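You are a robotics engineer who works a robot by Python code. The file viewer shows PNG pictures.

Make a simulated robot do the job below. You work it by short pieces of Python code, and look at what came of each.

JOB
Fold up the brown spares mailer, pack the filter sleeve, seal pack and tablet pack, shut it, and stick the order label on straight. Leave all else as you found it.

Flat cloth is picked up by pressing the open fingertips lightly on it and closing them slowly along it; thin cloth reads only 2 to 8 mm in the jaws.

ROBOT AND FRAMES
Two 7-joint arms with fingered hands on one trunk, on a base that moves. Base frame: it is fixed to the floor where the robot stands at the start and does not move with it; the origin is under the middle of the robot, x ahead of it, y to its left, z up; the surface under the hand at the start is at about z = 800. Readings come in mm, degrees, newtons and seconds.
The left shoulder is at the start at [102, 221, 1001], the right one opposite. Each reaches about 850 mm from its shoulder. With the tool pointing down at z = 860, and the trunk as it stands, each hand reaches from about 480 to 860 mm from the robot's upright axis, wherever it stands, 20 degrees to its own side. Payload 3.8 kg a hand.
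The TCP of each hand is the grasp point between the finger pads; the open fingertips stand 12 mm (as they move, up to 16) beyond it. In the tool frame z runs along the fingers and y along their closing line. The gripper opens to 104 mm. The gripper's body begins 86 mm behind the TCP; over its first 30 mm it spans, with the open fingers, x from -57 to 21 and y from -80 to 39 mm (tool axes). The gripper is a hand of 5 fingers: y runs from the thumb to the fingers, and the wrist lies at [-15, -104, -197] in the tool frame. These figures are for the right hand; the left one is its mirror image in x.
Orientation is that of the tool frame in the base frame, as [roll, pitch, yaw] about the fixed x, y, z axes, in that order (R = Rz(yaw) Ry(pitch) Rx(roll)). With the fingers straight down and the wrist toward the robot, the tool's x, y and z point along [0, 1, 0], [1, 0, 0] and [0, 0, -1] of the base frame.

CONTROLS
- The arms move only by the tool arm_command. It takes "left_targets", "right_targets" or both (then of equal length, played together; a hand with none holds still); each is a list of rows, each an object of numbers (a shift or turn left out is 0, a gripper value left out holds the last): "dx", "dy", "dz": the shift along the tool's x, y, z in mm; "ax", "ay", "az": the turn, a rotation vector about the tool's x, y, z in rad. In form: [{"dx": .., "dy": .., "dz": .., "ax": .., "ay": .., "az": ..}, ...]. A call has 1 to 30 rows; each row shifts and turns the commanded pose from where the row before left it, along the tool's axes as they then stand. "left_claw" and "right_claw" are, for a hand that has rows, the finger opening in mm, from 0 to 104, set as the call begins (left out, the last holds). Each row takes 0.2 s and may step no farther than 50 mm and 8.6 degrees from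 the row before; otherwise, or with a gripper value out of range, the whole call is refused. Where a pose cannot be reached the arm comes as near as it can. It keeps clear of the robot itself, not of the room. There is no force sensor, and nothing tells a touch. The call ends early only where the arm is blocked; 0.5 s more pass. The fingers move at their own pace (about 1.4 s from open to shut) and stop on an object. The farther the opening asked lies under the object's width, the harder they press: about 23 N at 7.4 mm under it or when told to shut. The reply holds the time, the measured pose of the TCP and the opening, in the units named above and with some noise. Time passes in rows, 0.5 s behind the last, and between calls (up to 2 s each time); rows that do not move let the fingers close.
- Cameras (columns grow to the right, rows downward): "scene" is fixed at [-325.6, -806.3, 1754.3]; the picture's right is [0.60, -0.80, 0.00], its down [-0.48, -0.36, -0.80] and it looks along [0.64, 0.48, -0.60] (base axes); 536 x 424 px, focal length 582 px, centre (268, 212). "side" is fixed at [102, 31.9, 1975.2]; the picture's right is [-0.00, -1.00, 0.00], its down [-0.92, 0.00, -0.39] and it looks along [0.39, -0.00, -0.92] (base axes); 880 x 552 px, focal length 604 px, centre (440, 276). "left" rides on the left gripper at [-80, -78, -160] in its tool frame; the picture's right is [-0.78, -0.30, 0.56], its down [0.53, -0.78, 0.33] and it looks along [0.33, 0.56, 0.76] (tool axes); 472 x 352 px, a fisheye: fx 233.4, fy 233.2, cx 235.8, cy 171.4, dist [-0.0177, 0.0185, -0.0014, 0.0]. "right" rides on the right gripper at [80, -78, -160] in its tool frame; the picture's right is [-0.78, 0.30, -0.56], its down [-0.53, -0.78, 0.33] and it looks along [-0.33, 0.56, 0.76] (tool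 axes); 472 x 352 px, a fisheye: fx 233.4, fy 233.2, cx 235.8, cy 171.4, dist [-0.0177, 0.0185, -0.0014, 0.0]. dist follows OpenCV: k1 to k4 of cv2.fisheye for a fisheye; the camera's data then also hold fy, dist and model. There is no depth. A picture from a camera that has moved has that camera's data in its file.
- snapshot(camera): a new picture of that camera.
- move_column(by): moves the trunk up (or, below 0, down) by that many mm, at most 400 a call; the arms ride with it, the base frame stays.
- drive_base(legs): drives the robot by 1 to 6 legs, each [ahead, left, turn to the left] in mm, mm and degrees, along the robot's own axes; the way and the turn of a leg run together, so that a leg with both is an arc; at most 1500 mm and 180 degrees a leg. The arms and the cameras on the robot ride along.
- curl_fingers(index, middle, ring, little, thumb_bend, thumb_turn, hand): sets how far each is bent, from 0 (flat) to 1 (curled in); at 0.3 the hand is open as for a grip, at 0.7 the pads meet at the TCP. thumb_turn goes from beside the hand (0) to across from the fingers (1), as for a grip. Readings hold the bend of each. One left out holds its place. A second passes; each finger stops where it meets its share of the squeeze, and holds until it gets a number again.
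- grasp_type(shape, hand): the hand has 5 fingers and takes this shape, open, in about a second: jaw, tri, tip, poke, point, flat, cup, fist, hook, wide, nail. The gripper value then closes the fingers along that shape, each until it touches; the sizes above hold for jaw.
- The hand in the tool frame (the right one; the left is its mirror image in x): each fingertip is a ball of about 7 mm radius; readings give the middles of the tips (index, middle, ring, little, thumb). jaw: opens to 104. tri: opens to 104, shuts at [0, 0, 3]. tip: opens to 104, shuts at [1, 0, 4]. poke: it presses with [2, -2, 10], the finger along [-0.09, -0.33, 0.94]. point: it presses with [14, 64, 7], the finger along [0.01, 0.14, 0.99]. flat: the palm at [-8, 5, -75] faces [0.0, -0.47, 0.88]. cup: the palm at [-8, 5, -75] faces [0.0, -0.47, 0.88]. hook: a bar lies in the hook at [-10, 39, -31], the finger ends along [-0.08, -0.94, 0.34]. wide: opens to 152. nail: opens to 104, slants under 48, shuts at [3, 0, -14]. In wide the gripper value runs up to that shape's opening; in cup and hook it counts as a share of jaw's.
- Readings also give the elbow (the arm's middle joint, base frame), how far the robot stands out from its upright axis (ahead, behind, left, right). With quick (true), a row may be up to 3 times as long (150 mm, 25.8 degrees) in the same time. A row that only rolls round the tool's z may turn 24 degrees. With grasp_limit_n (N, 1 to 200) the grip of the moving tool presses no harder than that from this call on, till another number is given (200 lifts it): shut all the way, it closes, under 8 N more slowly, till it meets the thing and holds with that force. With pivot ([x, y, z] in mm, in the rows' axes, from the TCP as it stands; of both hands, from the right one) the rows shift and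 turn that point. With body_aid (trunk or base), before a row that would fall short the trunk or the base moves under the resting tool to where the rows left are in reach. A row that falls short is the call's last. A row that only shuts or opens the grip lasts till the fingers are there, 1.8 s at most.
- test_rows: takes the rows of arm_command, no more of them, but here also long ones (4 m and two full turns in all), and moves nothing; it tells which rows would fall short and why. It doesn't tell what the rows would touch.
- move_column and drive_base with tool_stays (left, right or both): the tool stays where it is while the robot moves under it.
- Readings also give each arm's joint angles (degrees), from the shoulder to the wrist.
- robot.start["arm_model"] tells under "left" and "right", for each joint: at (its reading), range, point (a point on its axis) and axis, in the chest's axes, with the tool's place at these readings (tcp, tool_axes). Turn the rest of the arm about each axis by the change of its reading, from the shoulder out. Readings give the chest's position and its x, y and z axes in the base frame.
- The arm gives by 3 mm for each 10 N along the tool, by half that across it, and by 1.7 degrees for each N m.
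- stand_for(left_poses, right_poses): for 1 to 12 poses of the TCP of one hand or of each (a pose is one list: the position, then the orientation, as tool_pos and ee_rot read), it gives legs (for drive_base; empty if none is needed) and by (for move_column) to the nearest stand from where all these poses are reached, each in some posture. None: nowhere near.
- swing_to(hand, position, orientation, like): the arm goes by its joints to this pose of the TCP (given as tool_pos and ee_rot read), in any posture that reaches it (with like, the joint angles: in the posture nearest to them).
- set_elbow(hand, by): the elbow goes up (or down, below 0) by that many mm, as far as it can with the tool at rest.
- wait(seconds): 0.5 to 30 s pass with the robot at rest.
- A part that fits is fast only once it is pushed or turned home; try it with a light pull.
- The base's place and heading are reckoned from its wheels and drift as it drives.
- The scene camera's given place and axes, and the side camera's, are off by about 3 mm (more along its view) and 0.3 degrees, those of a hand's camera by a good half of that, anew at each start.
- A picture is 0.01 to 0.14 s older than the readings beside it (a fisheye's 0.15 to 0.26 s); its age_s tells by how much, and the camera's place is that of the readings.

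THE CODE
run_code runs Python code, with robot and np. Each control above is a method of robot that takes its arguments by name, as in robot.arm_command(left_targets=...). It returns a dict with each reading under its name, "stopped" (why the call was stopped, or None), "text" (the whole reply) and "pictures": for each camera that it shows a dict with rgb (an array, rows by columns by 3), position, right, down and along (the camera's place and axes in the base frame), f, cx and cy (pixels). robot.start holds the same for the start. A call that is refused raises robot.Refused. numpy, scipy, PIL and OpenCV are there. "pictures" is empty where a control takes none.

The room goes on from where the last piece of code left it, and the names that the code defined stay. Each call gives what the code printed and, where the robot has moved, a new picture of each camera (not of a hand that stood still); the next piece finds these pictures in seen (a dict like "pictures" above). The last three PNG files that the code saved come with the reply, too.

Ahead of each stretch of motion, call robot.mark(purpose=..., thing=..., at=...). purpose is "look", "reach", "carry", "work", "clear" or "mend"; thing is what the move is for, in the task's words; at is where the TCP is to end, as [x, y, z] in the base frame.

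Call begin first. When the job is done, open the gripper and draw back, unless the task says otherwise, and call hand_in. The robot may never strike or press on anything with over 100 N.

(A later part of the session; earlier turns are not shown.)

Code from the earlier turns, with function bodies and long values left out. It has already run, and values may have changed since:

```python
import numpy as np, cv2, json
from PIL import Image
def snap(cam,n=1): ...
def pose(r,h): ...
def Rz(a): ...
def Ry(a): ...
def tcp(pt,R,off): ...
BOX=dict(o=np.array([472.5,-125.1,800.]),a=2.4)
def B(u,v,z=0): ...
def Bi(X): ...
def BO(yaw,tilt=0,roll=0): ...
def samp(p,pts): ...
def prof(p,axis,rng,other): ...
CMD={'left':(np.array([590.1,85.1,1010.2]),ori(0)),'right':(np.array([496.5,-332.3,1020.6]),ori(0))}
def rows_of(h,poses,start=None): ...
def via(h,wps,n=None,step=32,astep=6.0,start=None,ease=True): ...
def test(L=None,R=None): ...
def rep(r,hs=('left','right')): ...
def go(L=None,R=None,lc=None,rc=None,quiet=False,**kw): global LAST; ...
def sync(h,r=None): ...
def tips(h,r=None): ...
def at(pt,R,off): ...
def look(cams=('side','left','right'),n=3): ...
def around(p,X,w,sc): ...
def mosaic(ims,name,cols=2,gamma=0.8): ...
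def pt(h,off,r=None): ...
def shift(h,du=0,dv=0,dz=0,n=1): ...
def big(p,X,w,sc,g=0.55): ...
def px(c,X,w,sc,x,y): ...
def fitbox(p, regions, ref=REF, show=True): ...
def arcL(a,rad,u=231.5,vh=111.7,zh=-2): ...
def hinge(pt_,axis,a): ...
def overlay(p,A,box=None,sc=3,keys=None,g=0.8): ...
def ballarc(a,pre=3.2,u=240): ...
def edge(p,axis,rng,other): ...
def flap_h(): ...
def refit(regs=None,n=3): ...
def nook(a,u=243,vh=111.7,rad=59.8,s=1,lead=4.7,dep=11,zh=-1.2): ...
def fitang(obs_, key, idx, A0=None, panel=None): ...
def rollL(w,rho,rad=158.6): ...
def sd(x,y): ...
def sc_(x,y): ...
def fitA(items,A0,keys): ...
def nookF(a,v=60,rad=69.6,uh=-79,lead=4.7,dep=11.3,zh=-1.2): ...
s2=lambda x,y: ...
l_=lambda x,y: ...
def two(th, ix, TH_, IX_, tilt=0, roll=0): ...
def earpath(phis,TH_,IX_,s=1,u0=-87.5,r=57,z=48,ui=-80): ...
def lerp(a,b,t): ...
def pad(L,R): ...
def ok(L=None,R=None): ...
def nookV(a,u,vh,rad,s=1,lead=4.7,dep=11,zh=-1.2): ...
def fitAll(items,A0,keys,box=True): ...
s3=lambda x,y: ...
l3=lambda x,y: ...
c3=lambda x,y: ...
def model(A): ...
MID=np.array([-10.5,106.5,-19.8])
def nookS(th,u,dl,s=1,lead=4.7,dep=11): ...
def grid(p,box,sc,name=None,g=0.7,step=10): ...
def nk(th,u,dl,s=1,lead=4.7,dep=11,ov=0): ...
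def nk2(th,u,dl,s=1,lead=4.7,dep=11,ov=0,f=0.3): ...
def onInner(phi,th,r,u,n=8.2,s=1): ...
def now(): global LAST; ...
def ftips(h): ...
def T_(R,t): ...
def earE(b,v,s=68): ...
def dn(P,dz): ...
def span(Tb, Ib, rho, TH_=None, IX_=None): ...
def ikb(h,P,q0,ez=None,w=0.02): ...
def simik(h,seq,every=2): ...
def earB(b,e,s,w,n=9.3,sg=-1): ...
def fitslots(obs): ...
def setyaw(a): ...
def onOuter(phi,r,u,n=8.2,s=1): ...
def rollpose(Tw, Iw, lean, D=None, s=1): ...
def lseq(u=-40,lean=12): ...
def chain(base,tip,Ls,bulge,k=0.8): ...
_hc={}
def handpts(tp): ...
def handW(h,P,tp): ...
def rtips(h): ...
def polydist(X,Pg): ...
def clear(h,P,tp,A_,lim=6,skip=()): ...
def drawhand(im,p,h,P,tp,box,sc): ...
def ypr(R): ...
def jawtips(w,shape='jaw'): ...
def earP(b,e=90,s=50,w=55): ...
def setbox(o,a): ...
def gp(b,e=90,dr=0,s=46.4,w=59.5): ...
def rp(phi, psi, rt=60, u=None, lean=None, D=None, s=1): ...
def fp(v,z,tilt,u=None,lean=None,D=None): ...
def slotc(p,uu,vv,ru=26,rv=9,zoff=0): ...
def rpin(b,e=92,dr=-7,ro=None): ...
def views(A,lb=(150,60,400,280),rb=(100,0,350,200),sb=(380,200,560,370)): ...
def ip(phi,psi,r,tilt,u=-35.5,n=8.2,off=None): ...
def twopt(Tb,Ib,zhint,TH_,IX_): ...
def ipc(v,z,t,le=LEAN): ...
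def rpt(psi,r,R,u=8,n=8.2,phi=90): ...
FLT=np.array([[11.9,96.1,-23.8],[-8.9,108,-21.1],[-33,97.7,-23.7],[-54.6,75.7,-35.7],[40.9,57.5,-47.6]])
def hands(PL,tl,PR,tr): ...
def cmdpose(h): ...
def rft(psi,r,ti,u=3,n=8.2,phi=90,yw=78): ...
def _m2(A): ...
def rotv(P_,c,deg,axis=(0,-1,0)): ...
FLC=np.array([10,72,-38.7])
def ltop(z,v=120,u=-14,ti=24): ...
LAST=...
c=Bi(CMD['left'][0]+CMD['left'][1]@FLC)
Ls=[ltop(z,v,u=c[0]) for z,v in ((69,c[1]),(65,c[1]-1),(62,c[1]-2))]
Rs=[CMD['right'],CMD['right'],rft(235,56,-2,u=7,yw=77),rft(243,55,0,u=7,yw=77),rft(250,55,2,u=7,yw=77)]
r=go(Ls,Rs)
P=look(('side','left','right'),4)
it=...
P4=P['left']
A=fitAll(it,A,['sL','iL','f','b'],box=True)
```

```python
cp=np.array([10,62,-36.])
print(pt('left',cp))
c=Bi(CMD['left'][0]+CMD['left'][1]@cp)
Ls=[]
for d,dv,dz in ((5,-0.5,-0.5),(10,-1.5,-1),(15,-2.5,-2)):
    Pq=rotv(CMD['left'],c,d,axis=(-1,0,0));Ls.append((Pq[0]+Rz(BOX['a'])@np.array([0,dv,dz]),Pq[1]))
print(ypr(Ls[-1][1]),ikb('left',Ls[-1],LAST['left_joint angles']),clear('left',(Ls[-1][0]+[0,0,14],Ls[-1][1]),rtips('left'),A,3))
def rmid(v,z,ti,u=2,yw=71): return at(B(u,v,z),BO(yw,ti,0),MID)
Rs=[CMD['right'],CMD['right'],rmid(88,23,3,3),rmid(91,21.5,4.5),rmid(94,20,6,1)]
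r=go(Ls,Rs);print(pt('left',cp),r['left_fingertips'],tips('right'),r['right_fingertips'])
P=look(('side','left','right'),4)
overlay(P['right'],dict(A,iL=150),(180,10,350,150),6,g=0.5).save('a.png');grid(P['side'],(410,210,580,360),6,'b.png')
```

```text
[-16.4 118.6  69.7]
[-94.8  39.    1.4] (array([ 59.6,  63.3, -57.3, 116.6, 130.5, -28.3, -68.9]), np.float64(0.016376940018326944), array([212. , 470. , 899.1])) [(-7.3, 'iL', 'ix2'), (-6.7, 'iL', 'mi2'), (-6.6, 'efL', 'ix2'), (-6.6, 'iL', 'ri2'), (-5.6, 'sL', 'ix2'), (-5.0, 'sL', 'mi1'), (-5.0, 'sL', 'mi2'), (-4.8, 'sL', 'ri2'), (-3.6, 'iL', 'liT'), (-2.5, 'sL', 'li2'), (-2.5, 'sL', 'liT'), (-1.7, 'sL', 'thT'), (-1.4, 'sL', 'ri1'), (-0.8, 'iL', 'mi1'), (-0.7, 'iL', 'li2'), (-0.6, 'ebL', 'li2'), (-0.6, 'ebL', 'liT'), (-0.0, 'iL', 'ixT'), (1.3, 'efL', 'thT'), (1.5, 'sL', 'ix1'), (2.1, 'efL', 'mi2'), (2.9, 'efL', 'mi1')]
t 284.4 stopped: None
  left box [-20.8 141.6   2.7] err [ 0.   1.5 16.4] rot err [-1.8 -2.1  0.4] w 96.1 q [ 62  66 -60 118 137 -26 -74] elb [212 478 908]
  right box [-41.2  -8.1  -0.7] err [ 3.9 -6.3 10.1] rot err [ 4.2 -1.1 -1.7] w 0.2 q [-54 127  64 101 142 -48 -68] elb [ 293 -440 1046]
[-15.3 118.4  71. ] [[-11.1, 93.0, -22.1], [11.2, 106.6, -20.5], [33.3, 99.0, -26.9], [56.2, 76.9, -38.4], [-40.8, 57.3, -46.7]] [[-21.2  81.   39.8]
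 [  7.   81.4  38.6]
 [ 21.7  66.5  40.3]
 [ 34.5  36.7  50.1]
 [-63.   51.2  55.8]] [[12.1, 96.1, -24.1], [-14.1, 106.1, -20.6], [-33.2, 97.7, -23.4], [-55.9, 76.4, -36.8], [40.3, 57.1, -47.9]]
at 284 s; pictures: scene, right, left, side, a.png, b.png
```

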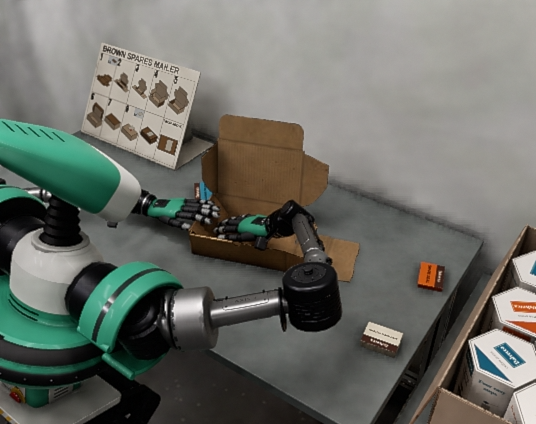

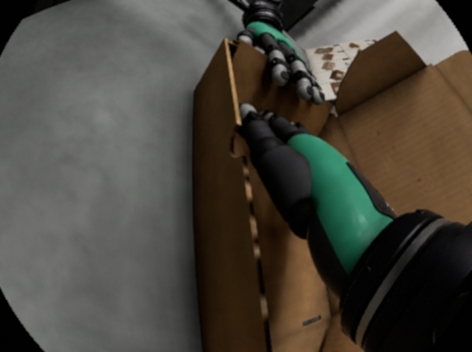

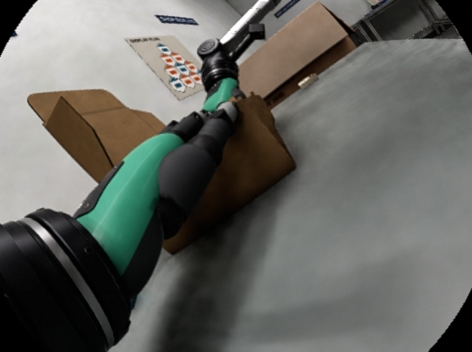

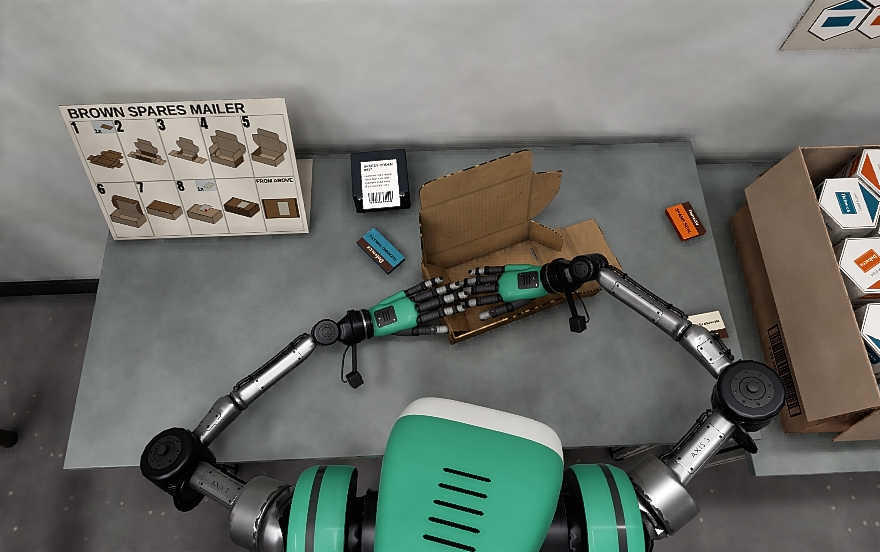

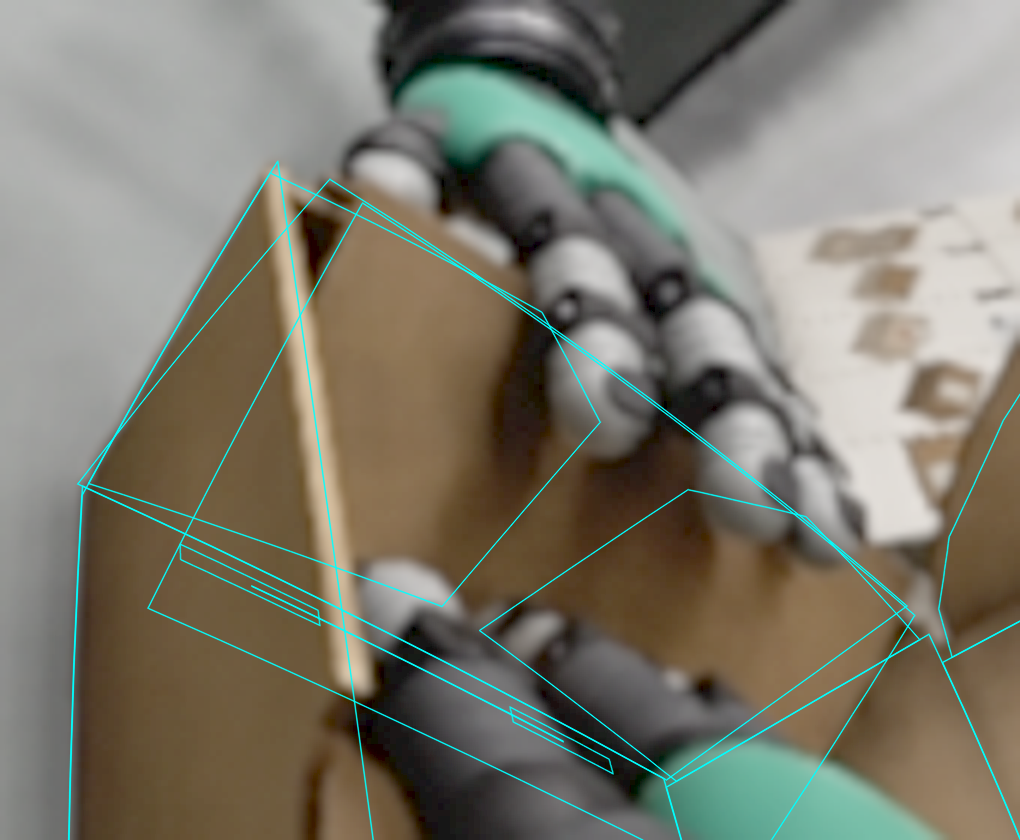

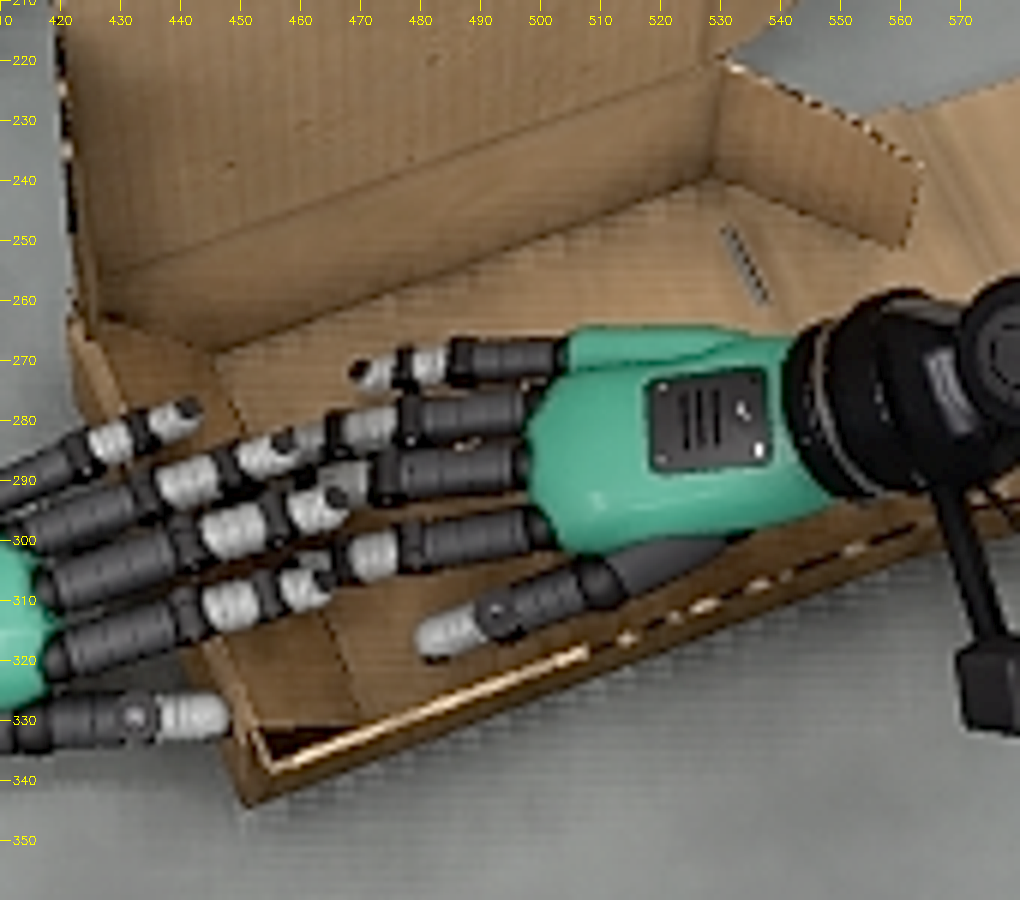

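```python
it=[((P['side'],451.3,344.3),'sL',0),((P['side'],446,268),'iL',2),((P['side'],470,331),'iL',1),((P['side'],455.5,338),'f',2),((P['side'],421.3,263.5),'sL',2),((P['side'],530.3,220),'b',1),((P['side'],529,239),'b',0),
((P['right'],234,40),'sL',1),((P['right'],225,38.5),'f',2),((P['side'],534.3,254),'slotRc',1)]
A=fitAll(it,A,['sL','iL','f','b'],box=True)
print(tips('right')[1],Bi(CMD['right'][0]+CMD['right'][1]@MID),ypr(CMD['right'][1]))
c=Bi(CMD['left'][0]+CMD['left'][1]@cp)
Ls=[(CMD['left'][0]+[0,0,dz],CMD['left'][1]) for dz in (2,4,6,8,9,10)]
Rs=[rmid(v,z,t,u,72) for v,z,t,u in ((86,27,3,3),(79,35,0,4),(73,44,-3,5),(69,51,-6,6),(66,56,-8,6),(65,58,-9,6))]
robot.mark(purpose='mend',thing='brown spares mailer (left inner wall)',at=Rs[-1][0].round(1).tolist())
r=go(Ls,Rs);print(pt('left',cp),tips('left'),tips('right'),r['right_fingertips'])
P=look(('side','left','right'),4)
overlay(P['right'],dict(A,iL=118),(180,10,350,150),6,g=0.5).save('a.png');grid(P['side'],(410,210,580,360),6,'b.png')
```

```text
{'o': array([566.5, -77.6, 800. ]), 'a': np.float64(21.285706899717173)} {'dL': 76, 'b': 82.8, 'l': -3, 'f': 81.3, 'efL': 90, 'efR': -8, 'ebL': 90, 'iL': 146.1, 'sL': 88.4, 'ebR': 49.0} res [ 0.3  0.1 -1.3  0.1  1.9  0.2  0.  -0.1  0.2 -1.1  1.2 -0.5 -0.5 -0.   0.3 -0.8  0.3 -1.6  0.  -0.1]
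[ 6.6 80.8 38.6] [ 0.9 93.5 20. ] [69.8  6.  -0. ]
t 286.1 stopped: None
  left box [-20.7 140.7   4.5] err [-0.4  0.4  8.2] rot err [-0.5 -1.4  0.1] w 0.1 q [ 65  66 -61 119 134 -26 -70] elb [217 478 912]
  right box [-38.6 -34.1  57.7] err [-1.3  0.1  2.6] rot err [-0.4 -0.3  0.4] w 0.2 q [-40 137  60  94 134 -64 -57] elb [ 307 -400 1106]
[-15.6 115.5  72.2] [[-41.3  84.4  83.8]
 [-19.   71.5  88.9]
 [  3.4  79.3  87. ]
 [ 26.6 101.2  78.5]
 [-65.8 132.2  74.7]] [[-20.   64.5  66.6]
 [  2.6  63.2  56.7]
 [ 23.2  51.4  65. ]
 [ 39.1  26.6  81.8]
 [-57.9  39.3  95.4]] [[12.0, 96.9, -25.1], [-9.9, 104.0, -16.2], [-33.2, 97.7, -23.4], [-55.9, 76.4, -36.8], [40.3, 57.1, -47.9]]
at 286 s; pictures: scene, right, left, side, a.png, b.png
```

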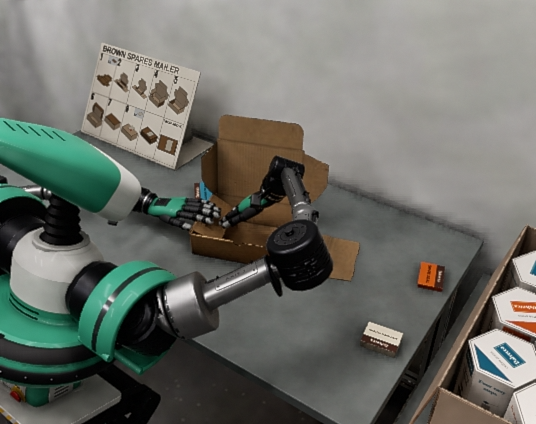

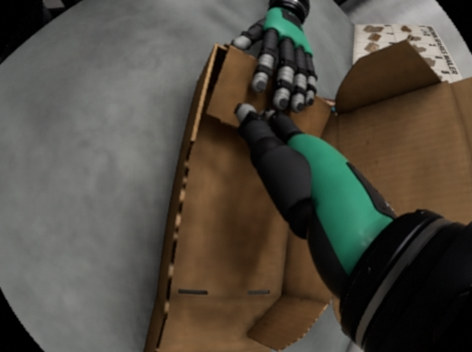

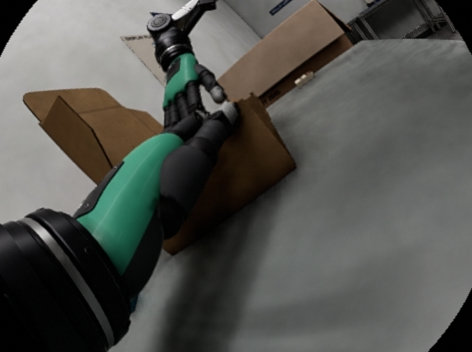

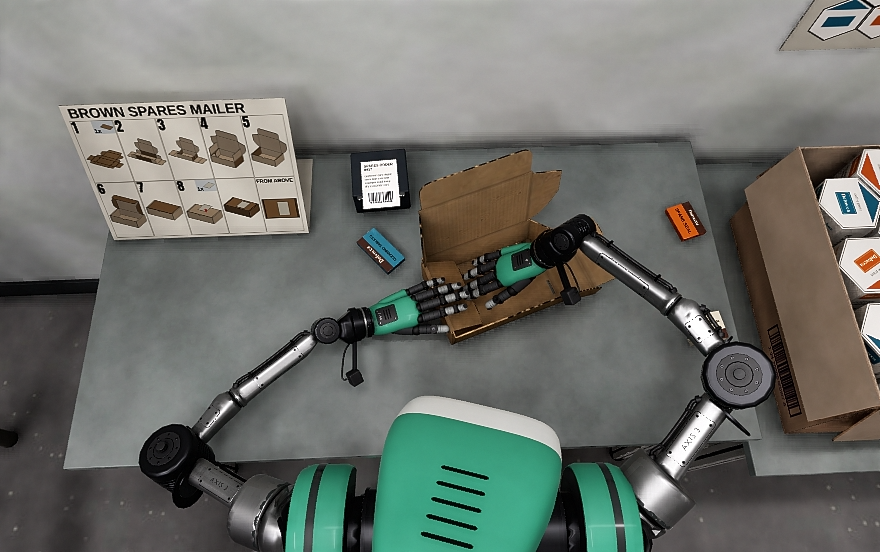

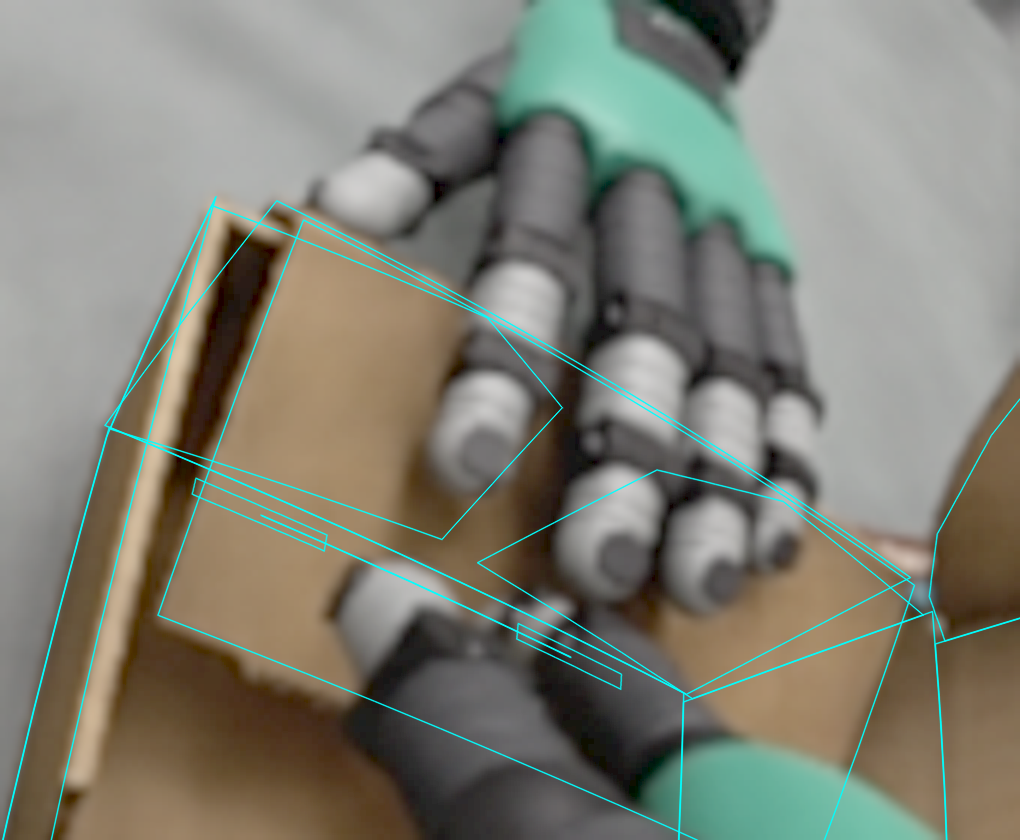

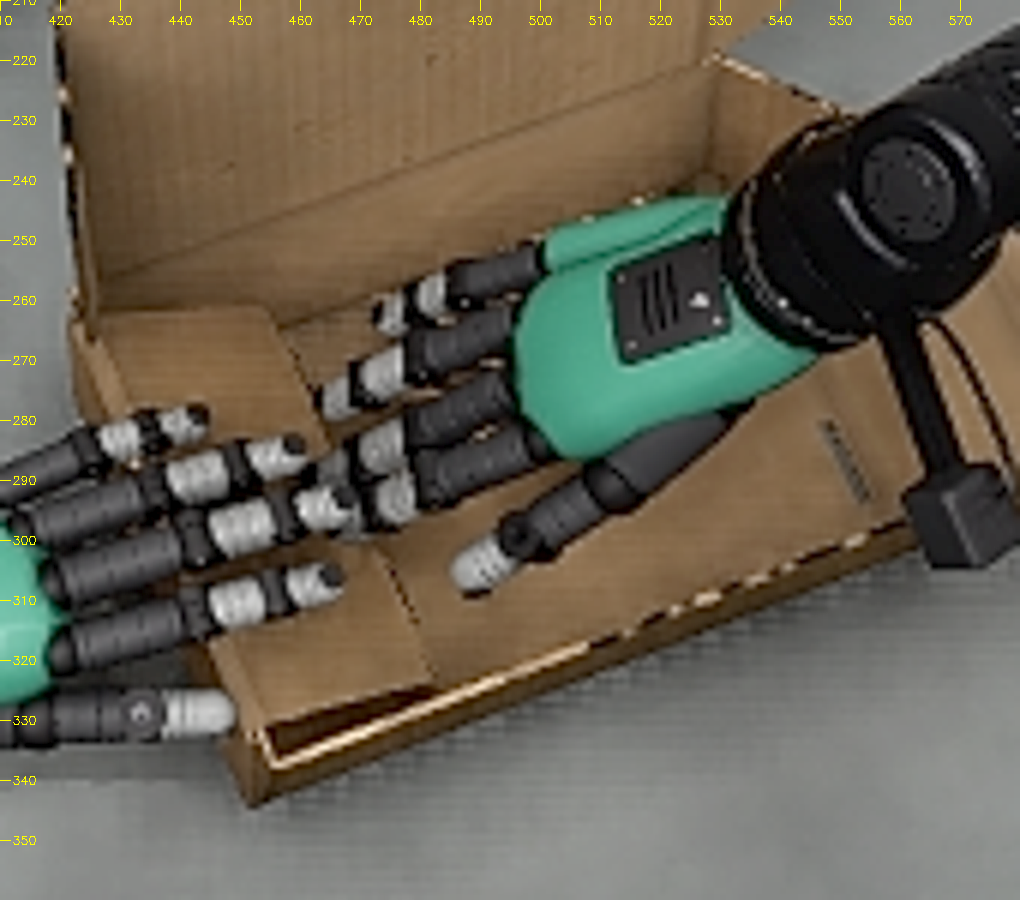

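```python
A.update(iL=119,sL=88.5,f=80,b=81.5)
def lj(v,z,ti,u=-36,le=6,yw=-90): return at(B(u,v,z),BO(yw,ti,0)@Ry(le),(0,0,3))
hovL=lj(142,90,30)
p0,R_0=CMD['left'];print(Bi(p0))
Ls=via('left',[(p0+[0,0,16],R_0),(p0+Rz(BOX['a'])@np.array([-3,3,42.]),R_0),hovL],step=17,astep=4)
PR=pose(LAST,'right')
for i,Pq in enumerate(Ls): print(i,Bi(Pq[0]).round(0),clear('left',Pq,FLT,A,4)[:2],hands(Pq,FLT,PR,FLT))
for t in np.linspace(0,1,5):
    tp=jawtips(104)*t+FLT*(1-t);print(t,clear('left',hovL,tp,A,6),hands(hovL,tp,PR,FLT))
L2=via('left',[lj(125,85,26),lj(114,72,23),lj(112,61,22)],start=hovL,step=10)
for i,Pq in enumerate(L2):
    tp=jawtips(max(34,104-14*(i+1)));print(i,Bi(Pq[0]).round(0),clear('left',Pq,tp,A,4),hands(Pq,tp,PR,FLT))
print(ok(L=Ls+L2))
for v,z,ti,w,ps in ((109,34,0,34,240),(120.3,16,-5,9,270)):
    print(clear('left',lj(v,z,ti),jawtips(w),dict(A,iL=ps-90,sL=90,b=90,f=90,l=0),7),ikb('left',lj(v,z,ti),LAST['left_joint angles'],ez=960))
```

```text
[-20.5 140.2  -3.7]
0 [-20. 140.   6.] [(-4.3, 'iL', 'ix2'), (-3.3, 'iL', 'li2')] 7.0
1 [-21. 141.  19.] [] 16.0
2 [-23. 143.  36.] [] 29.0
3 [-26. 144.  54.] [] 38.0
4 [-30. 144.  71.] [] 44.0
5 [-33. 144.  83.] [] 49.0
6 [-36. 143.  93.] [] 53.0
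0.0 [] 53.0
0.25 [] 50.0
0.5 [] 47.0
0.75 [] 45.0
1.0 [] 43.0
0 [-36. 138.  92.] [] 39.0
1 [-36. 130.  90.] [] 33.0
2 [-36. 122.  85.] [] 25.0
3 [-36. 116.  76.] [] 17.0
4 [-36. 114.  69.] [(3.1, 'sL', 'thT')] 15.0
5 [-36. 113.  64.] [(-0.9, 'iL', 'ixT'), (0.1, 'iL', 'miT'), (2.8, 'sL', 'thT')] 13.0
True
[(-1.8, 'iL', 'ixT'), (-1.1, 'iL', 'miT'), (2.6, 'iL', 'riT'), (2.8, 'sL', 'thT'), (5.5, 'efL', 'thT')] (array([ 96.2,  43.8, -70.9, 118.4,  78.9, -66.7,   2.7]), np.float64(0.02445358928435171), array([326.7, 402.4, 960.7]))
[(-1.1, 'iL', 'ixT'), (-1.0, 'iL', 'miT'), (0.5, 'iL', 'riT'), (1.6, 'sL', 'thT'), (3.2, 'efL', 'ixT'), (3.3, 'efL', 'miT'), (3.3, 'iL', 'liT'), (4.3, 'efL', 'thT'), (4.8, 'efL', 'riT'), (5.9, 'sL', 'ixT'), (6.0, 'sL', 'miT'), (6.5, 'base', 'ixT')] (array([ 96.6,  42.9, -73.1, 117.6,  78.5, -70. ,   2.5]), np.float64(0.023623722130152458), array([329.6, 398.7, 960.7]))
at 286 s; pictures: scene, side
```

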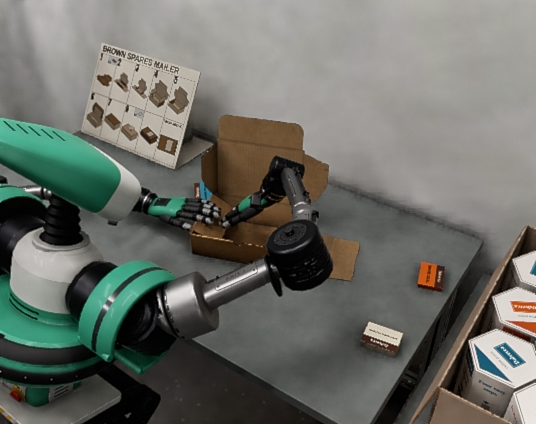

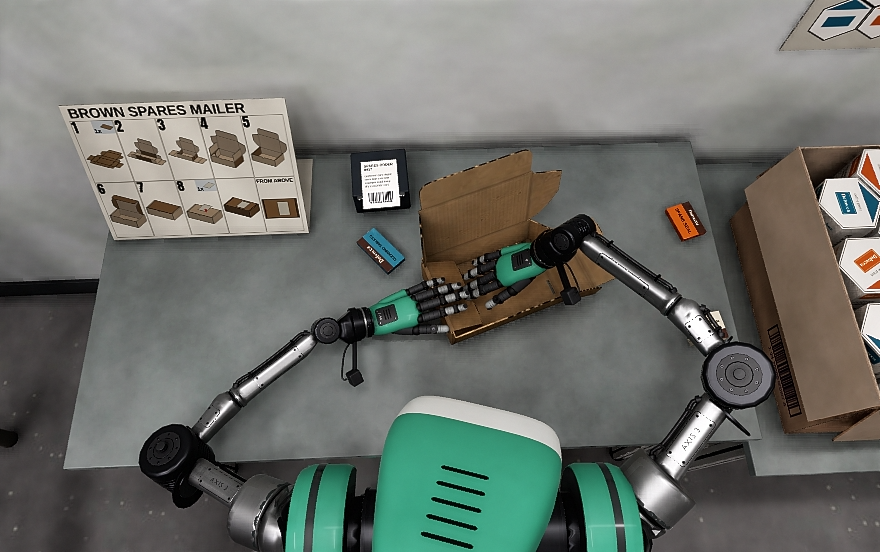

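```python
hovL=lj(142,78,30)
Ls=via('left',[(p0+[0,0,16],R_0),(p0+Rz(BOX['a'])@np.array([-3,3,42.]),R_0),hovL],step=17,astep=4)
print([clear('left',hovL,jawtips(104)*t+FLT*(1-t),A,5) for t in np.linspace(0,1,5)])
robot.mark(purpose='mend',thing='brown spares mailer (left side wall)',at=hovL[0].round(1).tolist())
r=go(L=Ls)
LAST=robot.grasp_type(shape='jaw',hand='left');rep(LAST);print(tips('right'))
P=look(('side','left','right'),4)
overlay(P['right'],A,(180,10,350,150),6,g=0.5).save('a.png');grid(P['side'],(410,210,580,360),6,'b.png');overlay(P['left'],A,(140,70,380,280),4,g=0.6,keys=['sL','iL','f','b']).save('c.png')
```

```text
[[], [], [], [], []]
t 288.0 stopped: None
  left box [-38.  144.6  81. ] err [-2.   0.4  0.4] rot err [-0.   0.1 -0.1] w 95.8 q [ 93  72 -74 133  93 -27 -12] elb [218 489 981]
t 289.1 stopped: None
  left box [-36.4 144.8  80. ] err [-0.6  1.1 -0.6] rot err [-0.1  0.1 -0.1] w 100.2 q [ 93  72 -74 133  94 -27 -13] elb [218 489 981]
  right box [-36.7 -34.4  55.3] err [0.6 0.6 0.2] rot err [ 0.  -0.3  0.4] w 96.2 q [-41 137  60  94 135 -64 -57] elb [ 308 -400 1108]
[[-19.   63.1  65.3]
 [  5.8  61.5  53.9]
 [ 25.2  51.1  63.3]
 [ 41.   26.2  80. ]
 [-56.   38.8  93.5]]
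at 289 s; pictures: scene, right, left, side, a.png, b.png, c.png
```

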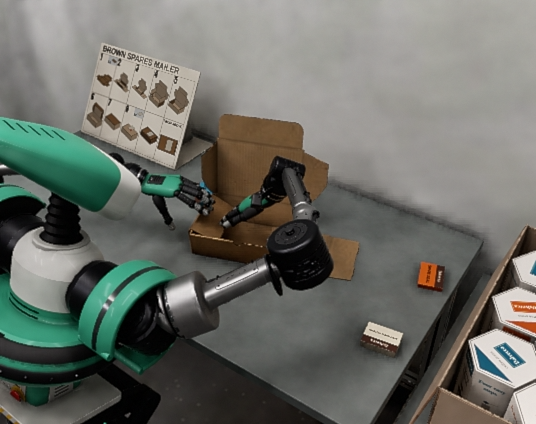

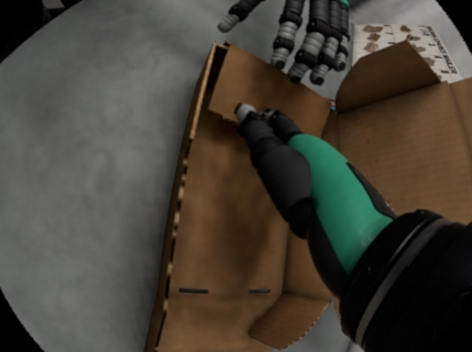

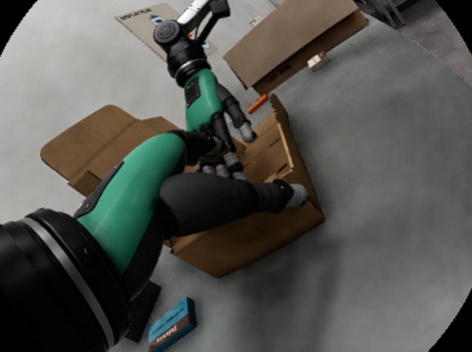

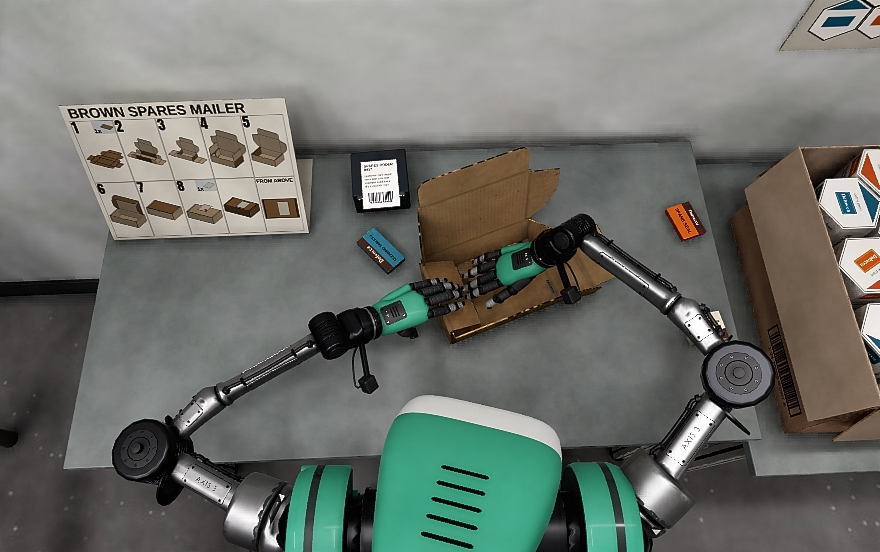

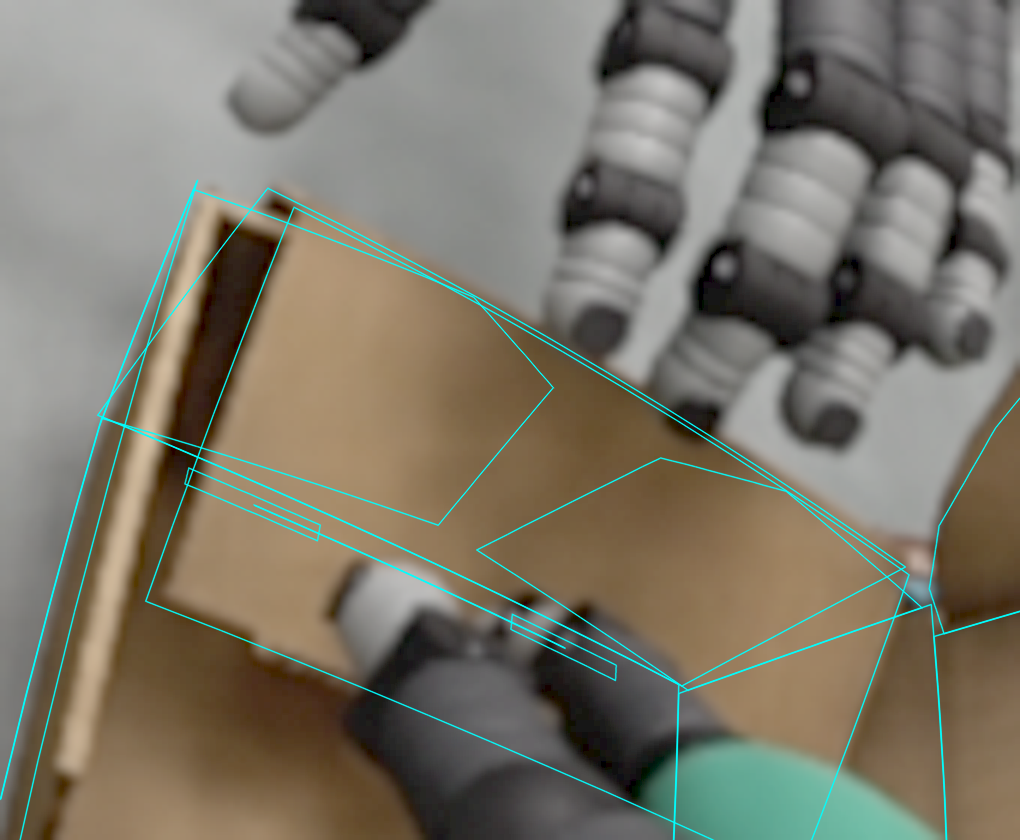

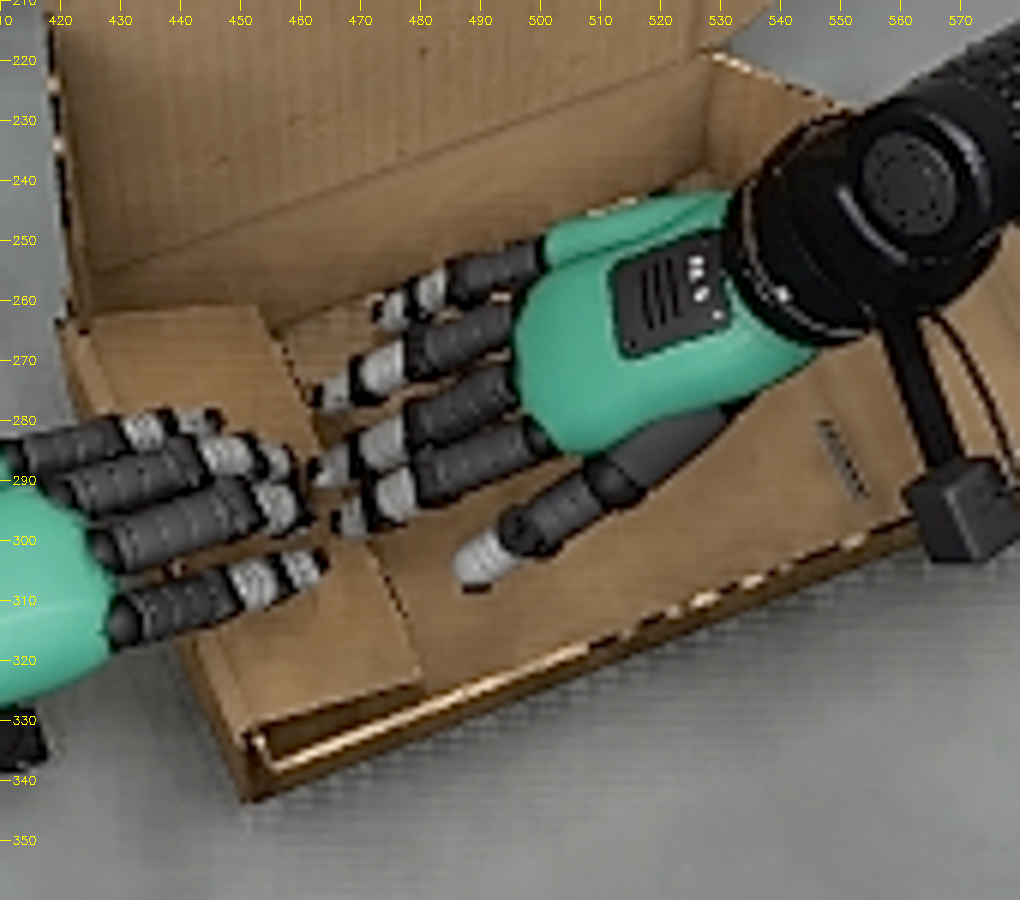

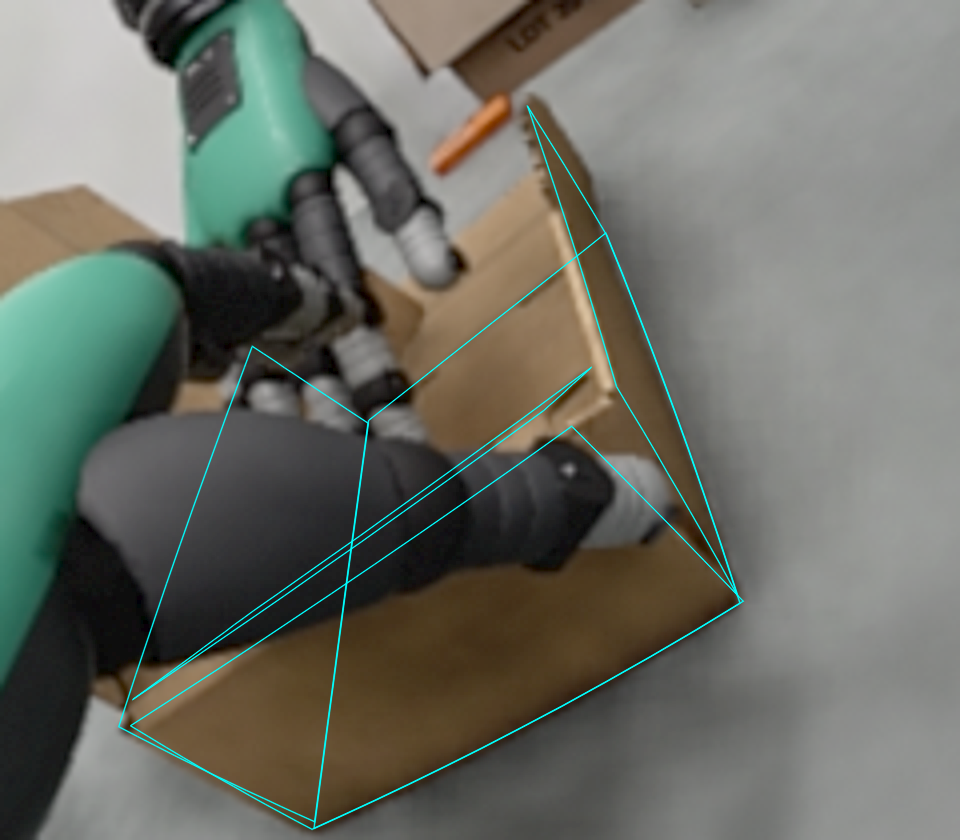

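```python
A.update(sL=87.5,iL=124.5,f=82)
PR=pose(LAST,'right')
L2=via('left',[lj(126,76,27),lj(114,64,24),lj(109.5,50,22)],step=10)
for i,Pq in enumerate(L2):
    tp=jawtips(max(40,104-14*(i+1)));print(i,Bi(Pq[0]).round(0),clear('left',Pq,tp,A,4),hands(Pq,tp,PR,rtips('right')))
r=go(L=L2,lc=40);rep(r,['right']);print(tips('left'),r['left_fingertips'])
P=look(('side','left','right'),4)
overlay(P['right'],A,(180,10,350,150),6,g=0.5).save('a.png');grid(P['side'],(410,210,580,360),6,'b.png');overlay(P['left'],A,(140,70,380,280),4,g=0.6,keys=['sL','iL','f','b']).save('c.png')
```

```text
0 [-36. 137.  80.] [] 32.0
1 [-36. 130.  79.] [] 27.0
2 [-36. 121.  75.] [] 19.0
3 [-36. 115.  66.] [] 11.0
4 [-36. 112.  59.] [(1.3, 'iL', 'ixT'), (2.1, 'iL', 'miT'), (3.5, 'sL', 'thT')] 9.0
5 [-36. 111.  53.] [(-3.3, 'iL', 'ixT'), (-2.5, 'iL', 'miT'), (1.7, 'iL', 'riT'), (2.7, 'sL', 'thT')] 6.0
t 290.8 stopped: None
  left box [-37.8 111.8  55.3] err [-1.8  0.6  2.5] rot err [-0.2 -0.   0.2] w 40.3 q [ 96  60 -77 128  80 -36   1] elb [270 460 969]
t 290.8 stopped: None
  right box [-36.8 -34.3  54.8] err [ 0.5  0.6 -0.3] rot err [-0.2 -0.3  0.5] w 96.2 q [-41 137  60  94 134 -64 -57] elb [ 312 -398 1109]
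[[-42.9  86.1  61.2]
 [-26.3  86.9  63.4]
 [-10.7  91.   66.5]
 [  3.5  95.4  80. ]
 [-37.9 134.   43.8]] [[-5.6, 26.0, 3.7], [11.1, 26.2, 3.1], [27.1, 23.6, 0.3], [42.7, 24.7, -12.3], [-0.2, -24.9, 2.2]]
at 291 s; pictures: scene, left, side, a.png, b.png, c.png
```

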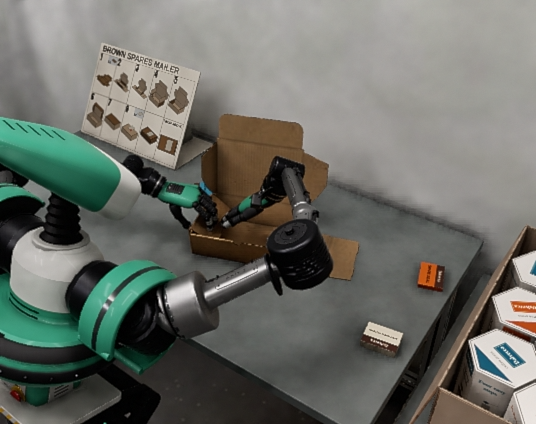

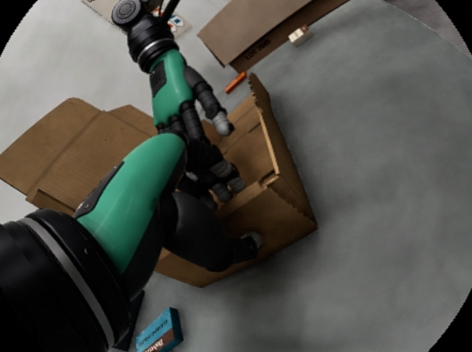

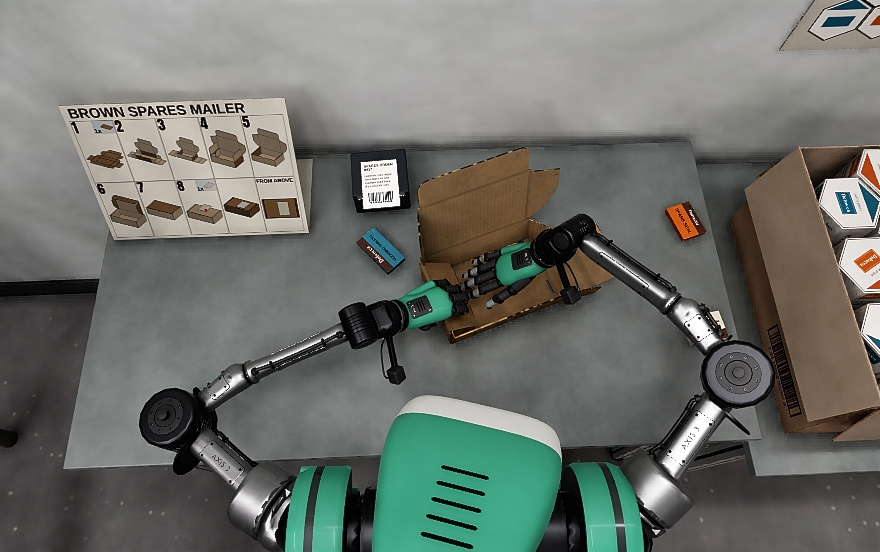

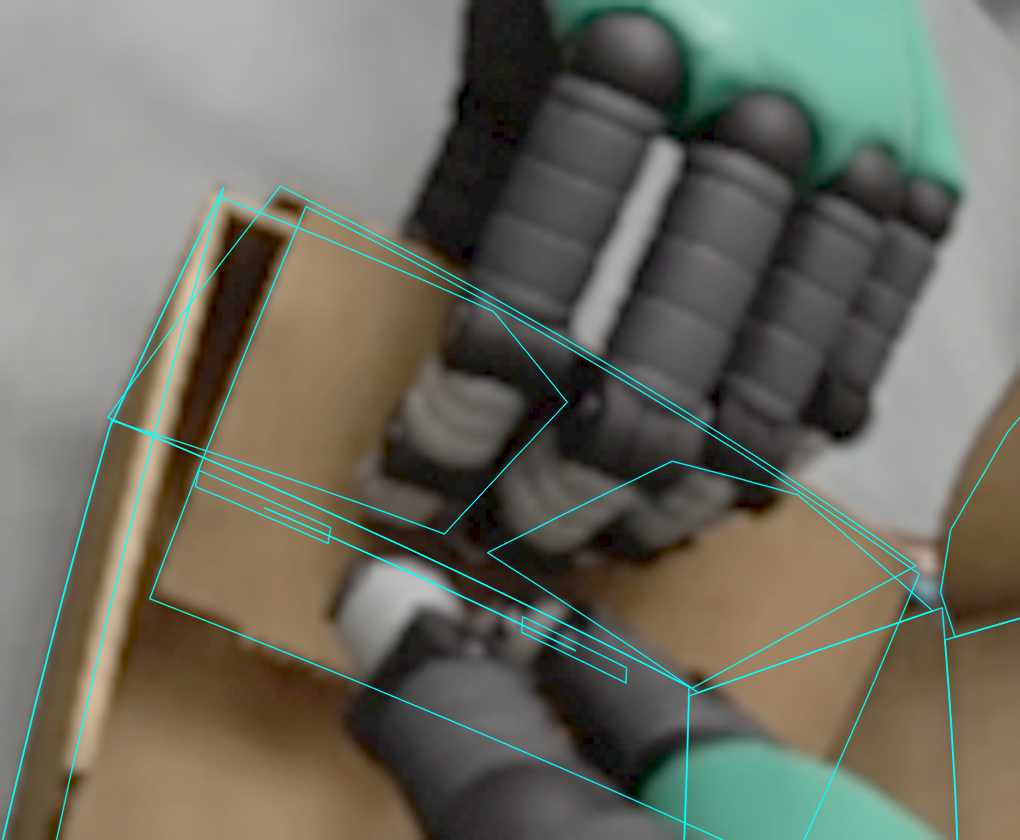

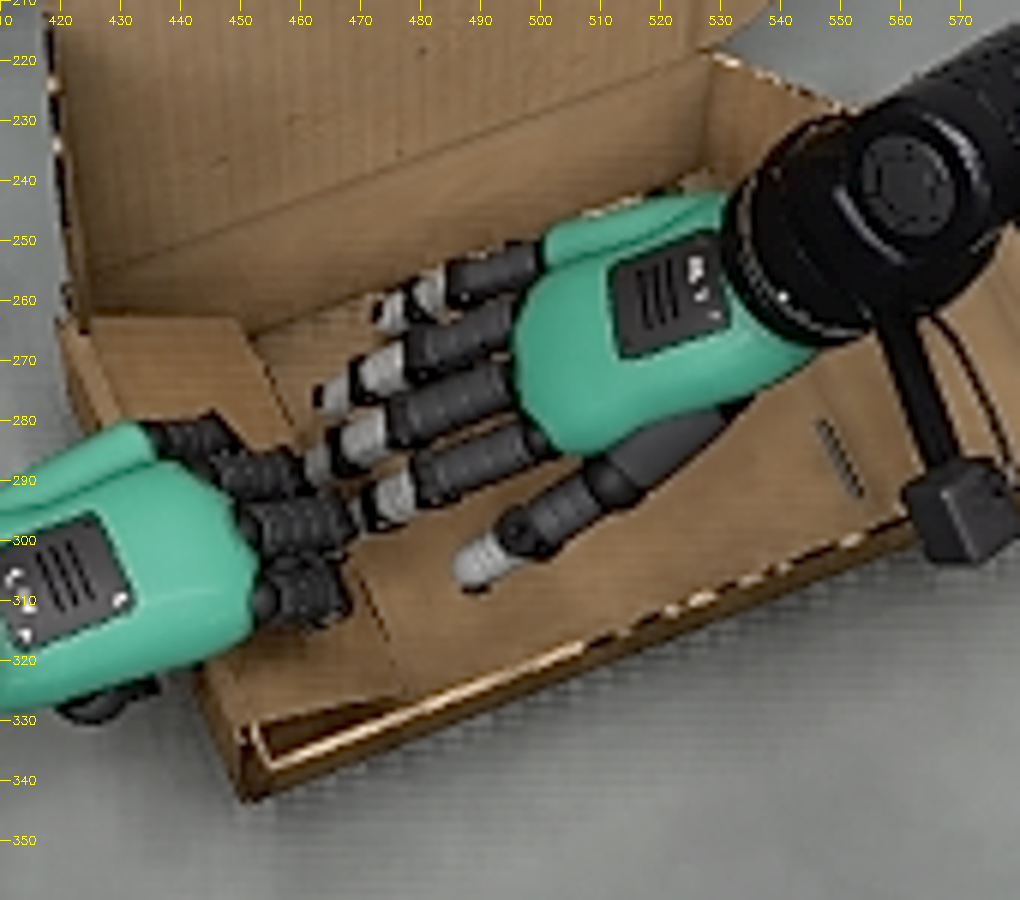

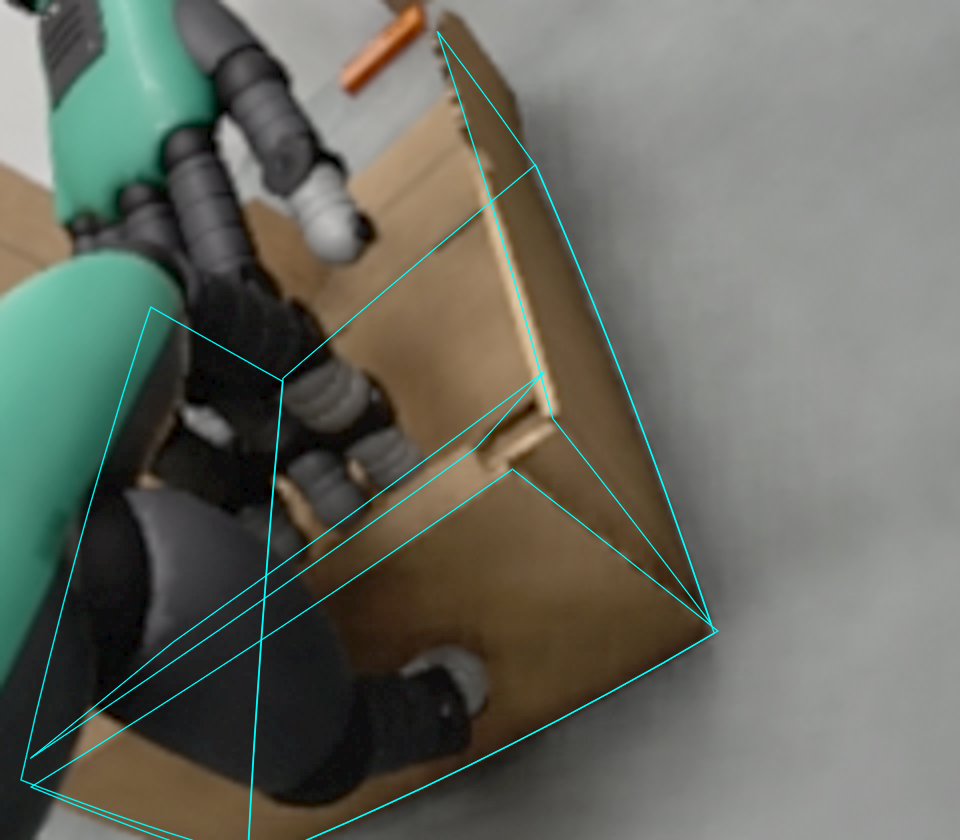

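```python
import inspect
P=look(('side','scene','left','right'))
Image.fromarray(P['side']['rgb']).resize((1760,1104),Image.BICUBIC).save('s.png')
Image.fromarray(P['scene']['rgb']).resize((1340,1060),Image.BICUBIC).save('c.png')
mosaic([Image.fromarray(P['left']['rgb']).resize((944,704),Image.BICUBIC),Image.fromarray(P['right']['rgb']).resize((944,704),Image.BICUBIC)],'h.png',gamma=0.9)
print(LAST['text'])
```

```text
t: 290.8
left_tool_pos: [490.7, 12.9, 855.3]
left_ee_rot: [157.7, -5.5, 23.8]
left_width: 40.3
left_shape: jaw
left_bend: [0.56, 0.56, 0.58, 0.58, 0.55, 1.0]
left_fingertips: [[-5.6, 26.0, 3.7], [11.1, 26.2, 3.1], [27.1, 23.6, 0.3], [42.7, 24.7, -12.3], [-0.2, -24.9, 2.2]]
left_joint angles: [95.5, 60.1, -76.9, 128.1, 79.7, -36.0, 0.6]
left_elbow: [269.5, 459.9, 969.4]
right_tool_pos: [544.7, -122.9, 854.8]
right_ee_rot: [-170.8, 0.3, -176.2]
right_width: 96.2
right_shape: flat
right_bend: [0.01, 0.0, 0.0, 0.0, 0.7, 0.0]
right_fingertips: [[12.5, 95.5, -25.3], [-11.1, 107.5, -22.2], [-33.2, 97.7, -23.4], [-55.9, 76.4, -36.8], [40.3, 57.1, -47.9]]
right_joint angles: [-41.0, 137.3, 60.4, 94.1, 134.5, -64.0, -56.9]
right_elbow: [312.4, -398.4, 1109.4]
left joints allow a turn about the tool's z of: [190.0, -150.0]
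trunk travel left (down, up): [-101.0, 356.0]
robot x, y, heading: [-2.4, 1.8, -0.0]
stands out: [615.0, 316.0, 526.0, 478.0]
chest position: [63.1, 0.4, 1015.5]
chest axes: [[0.9469, 0.0001, -0.3215], [-0.0001, 1.0, -0.0001], [0.3215, 0.0001, 0.9469]]
at 291 s; pictures: s.png, c.png, h.png
```

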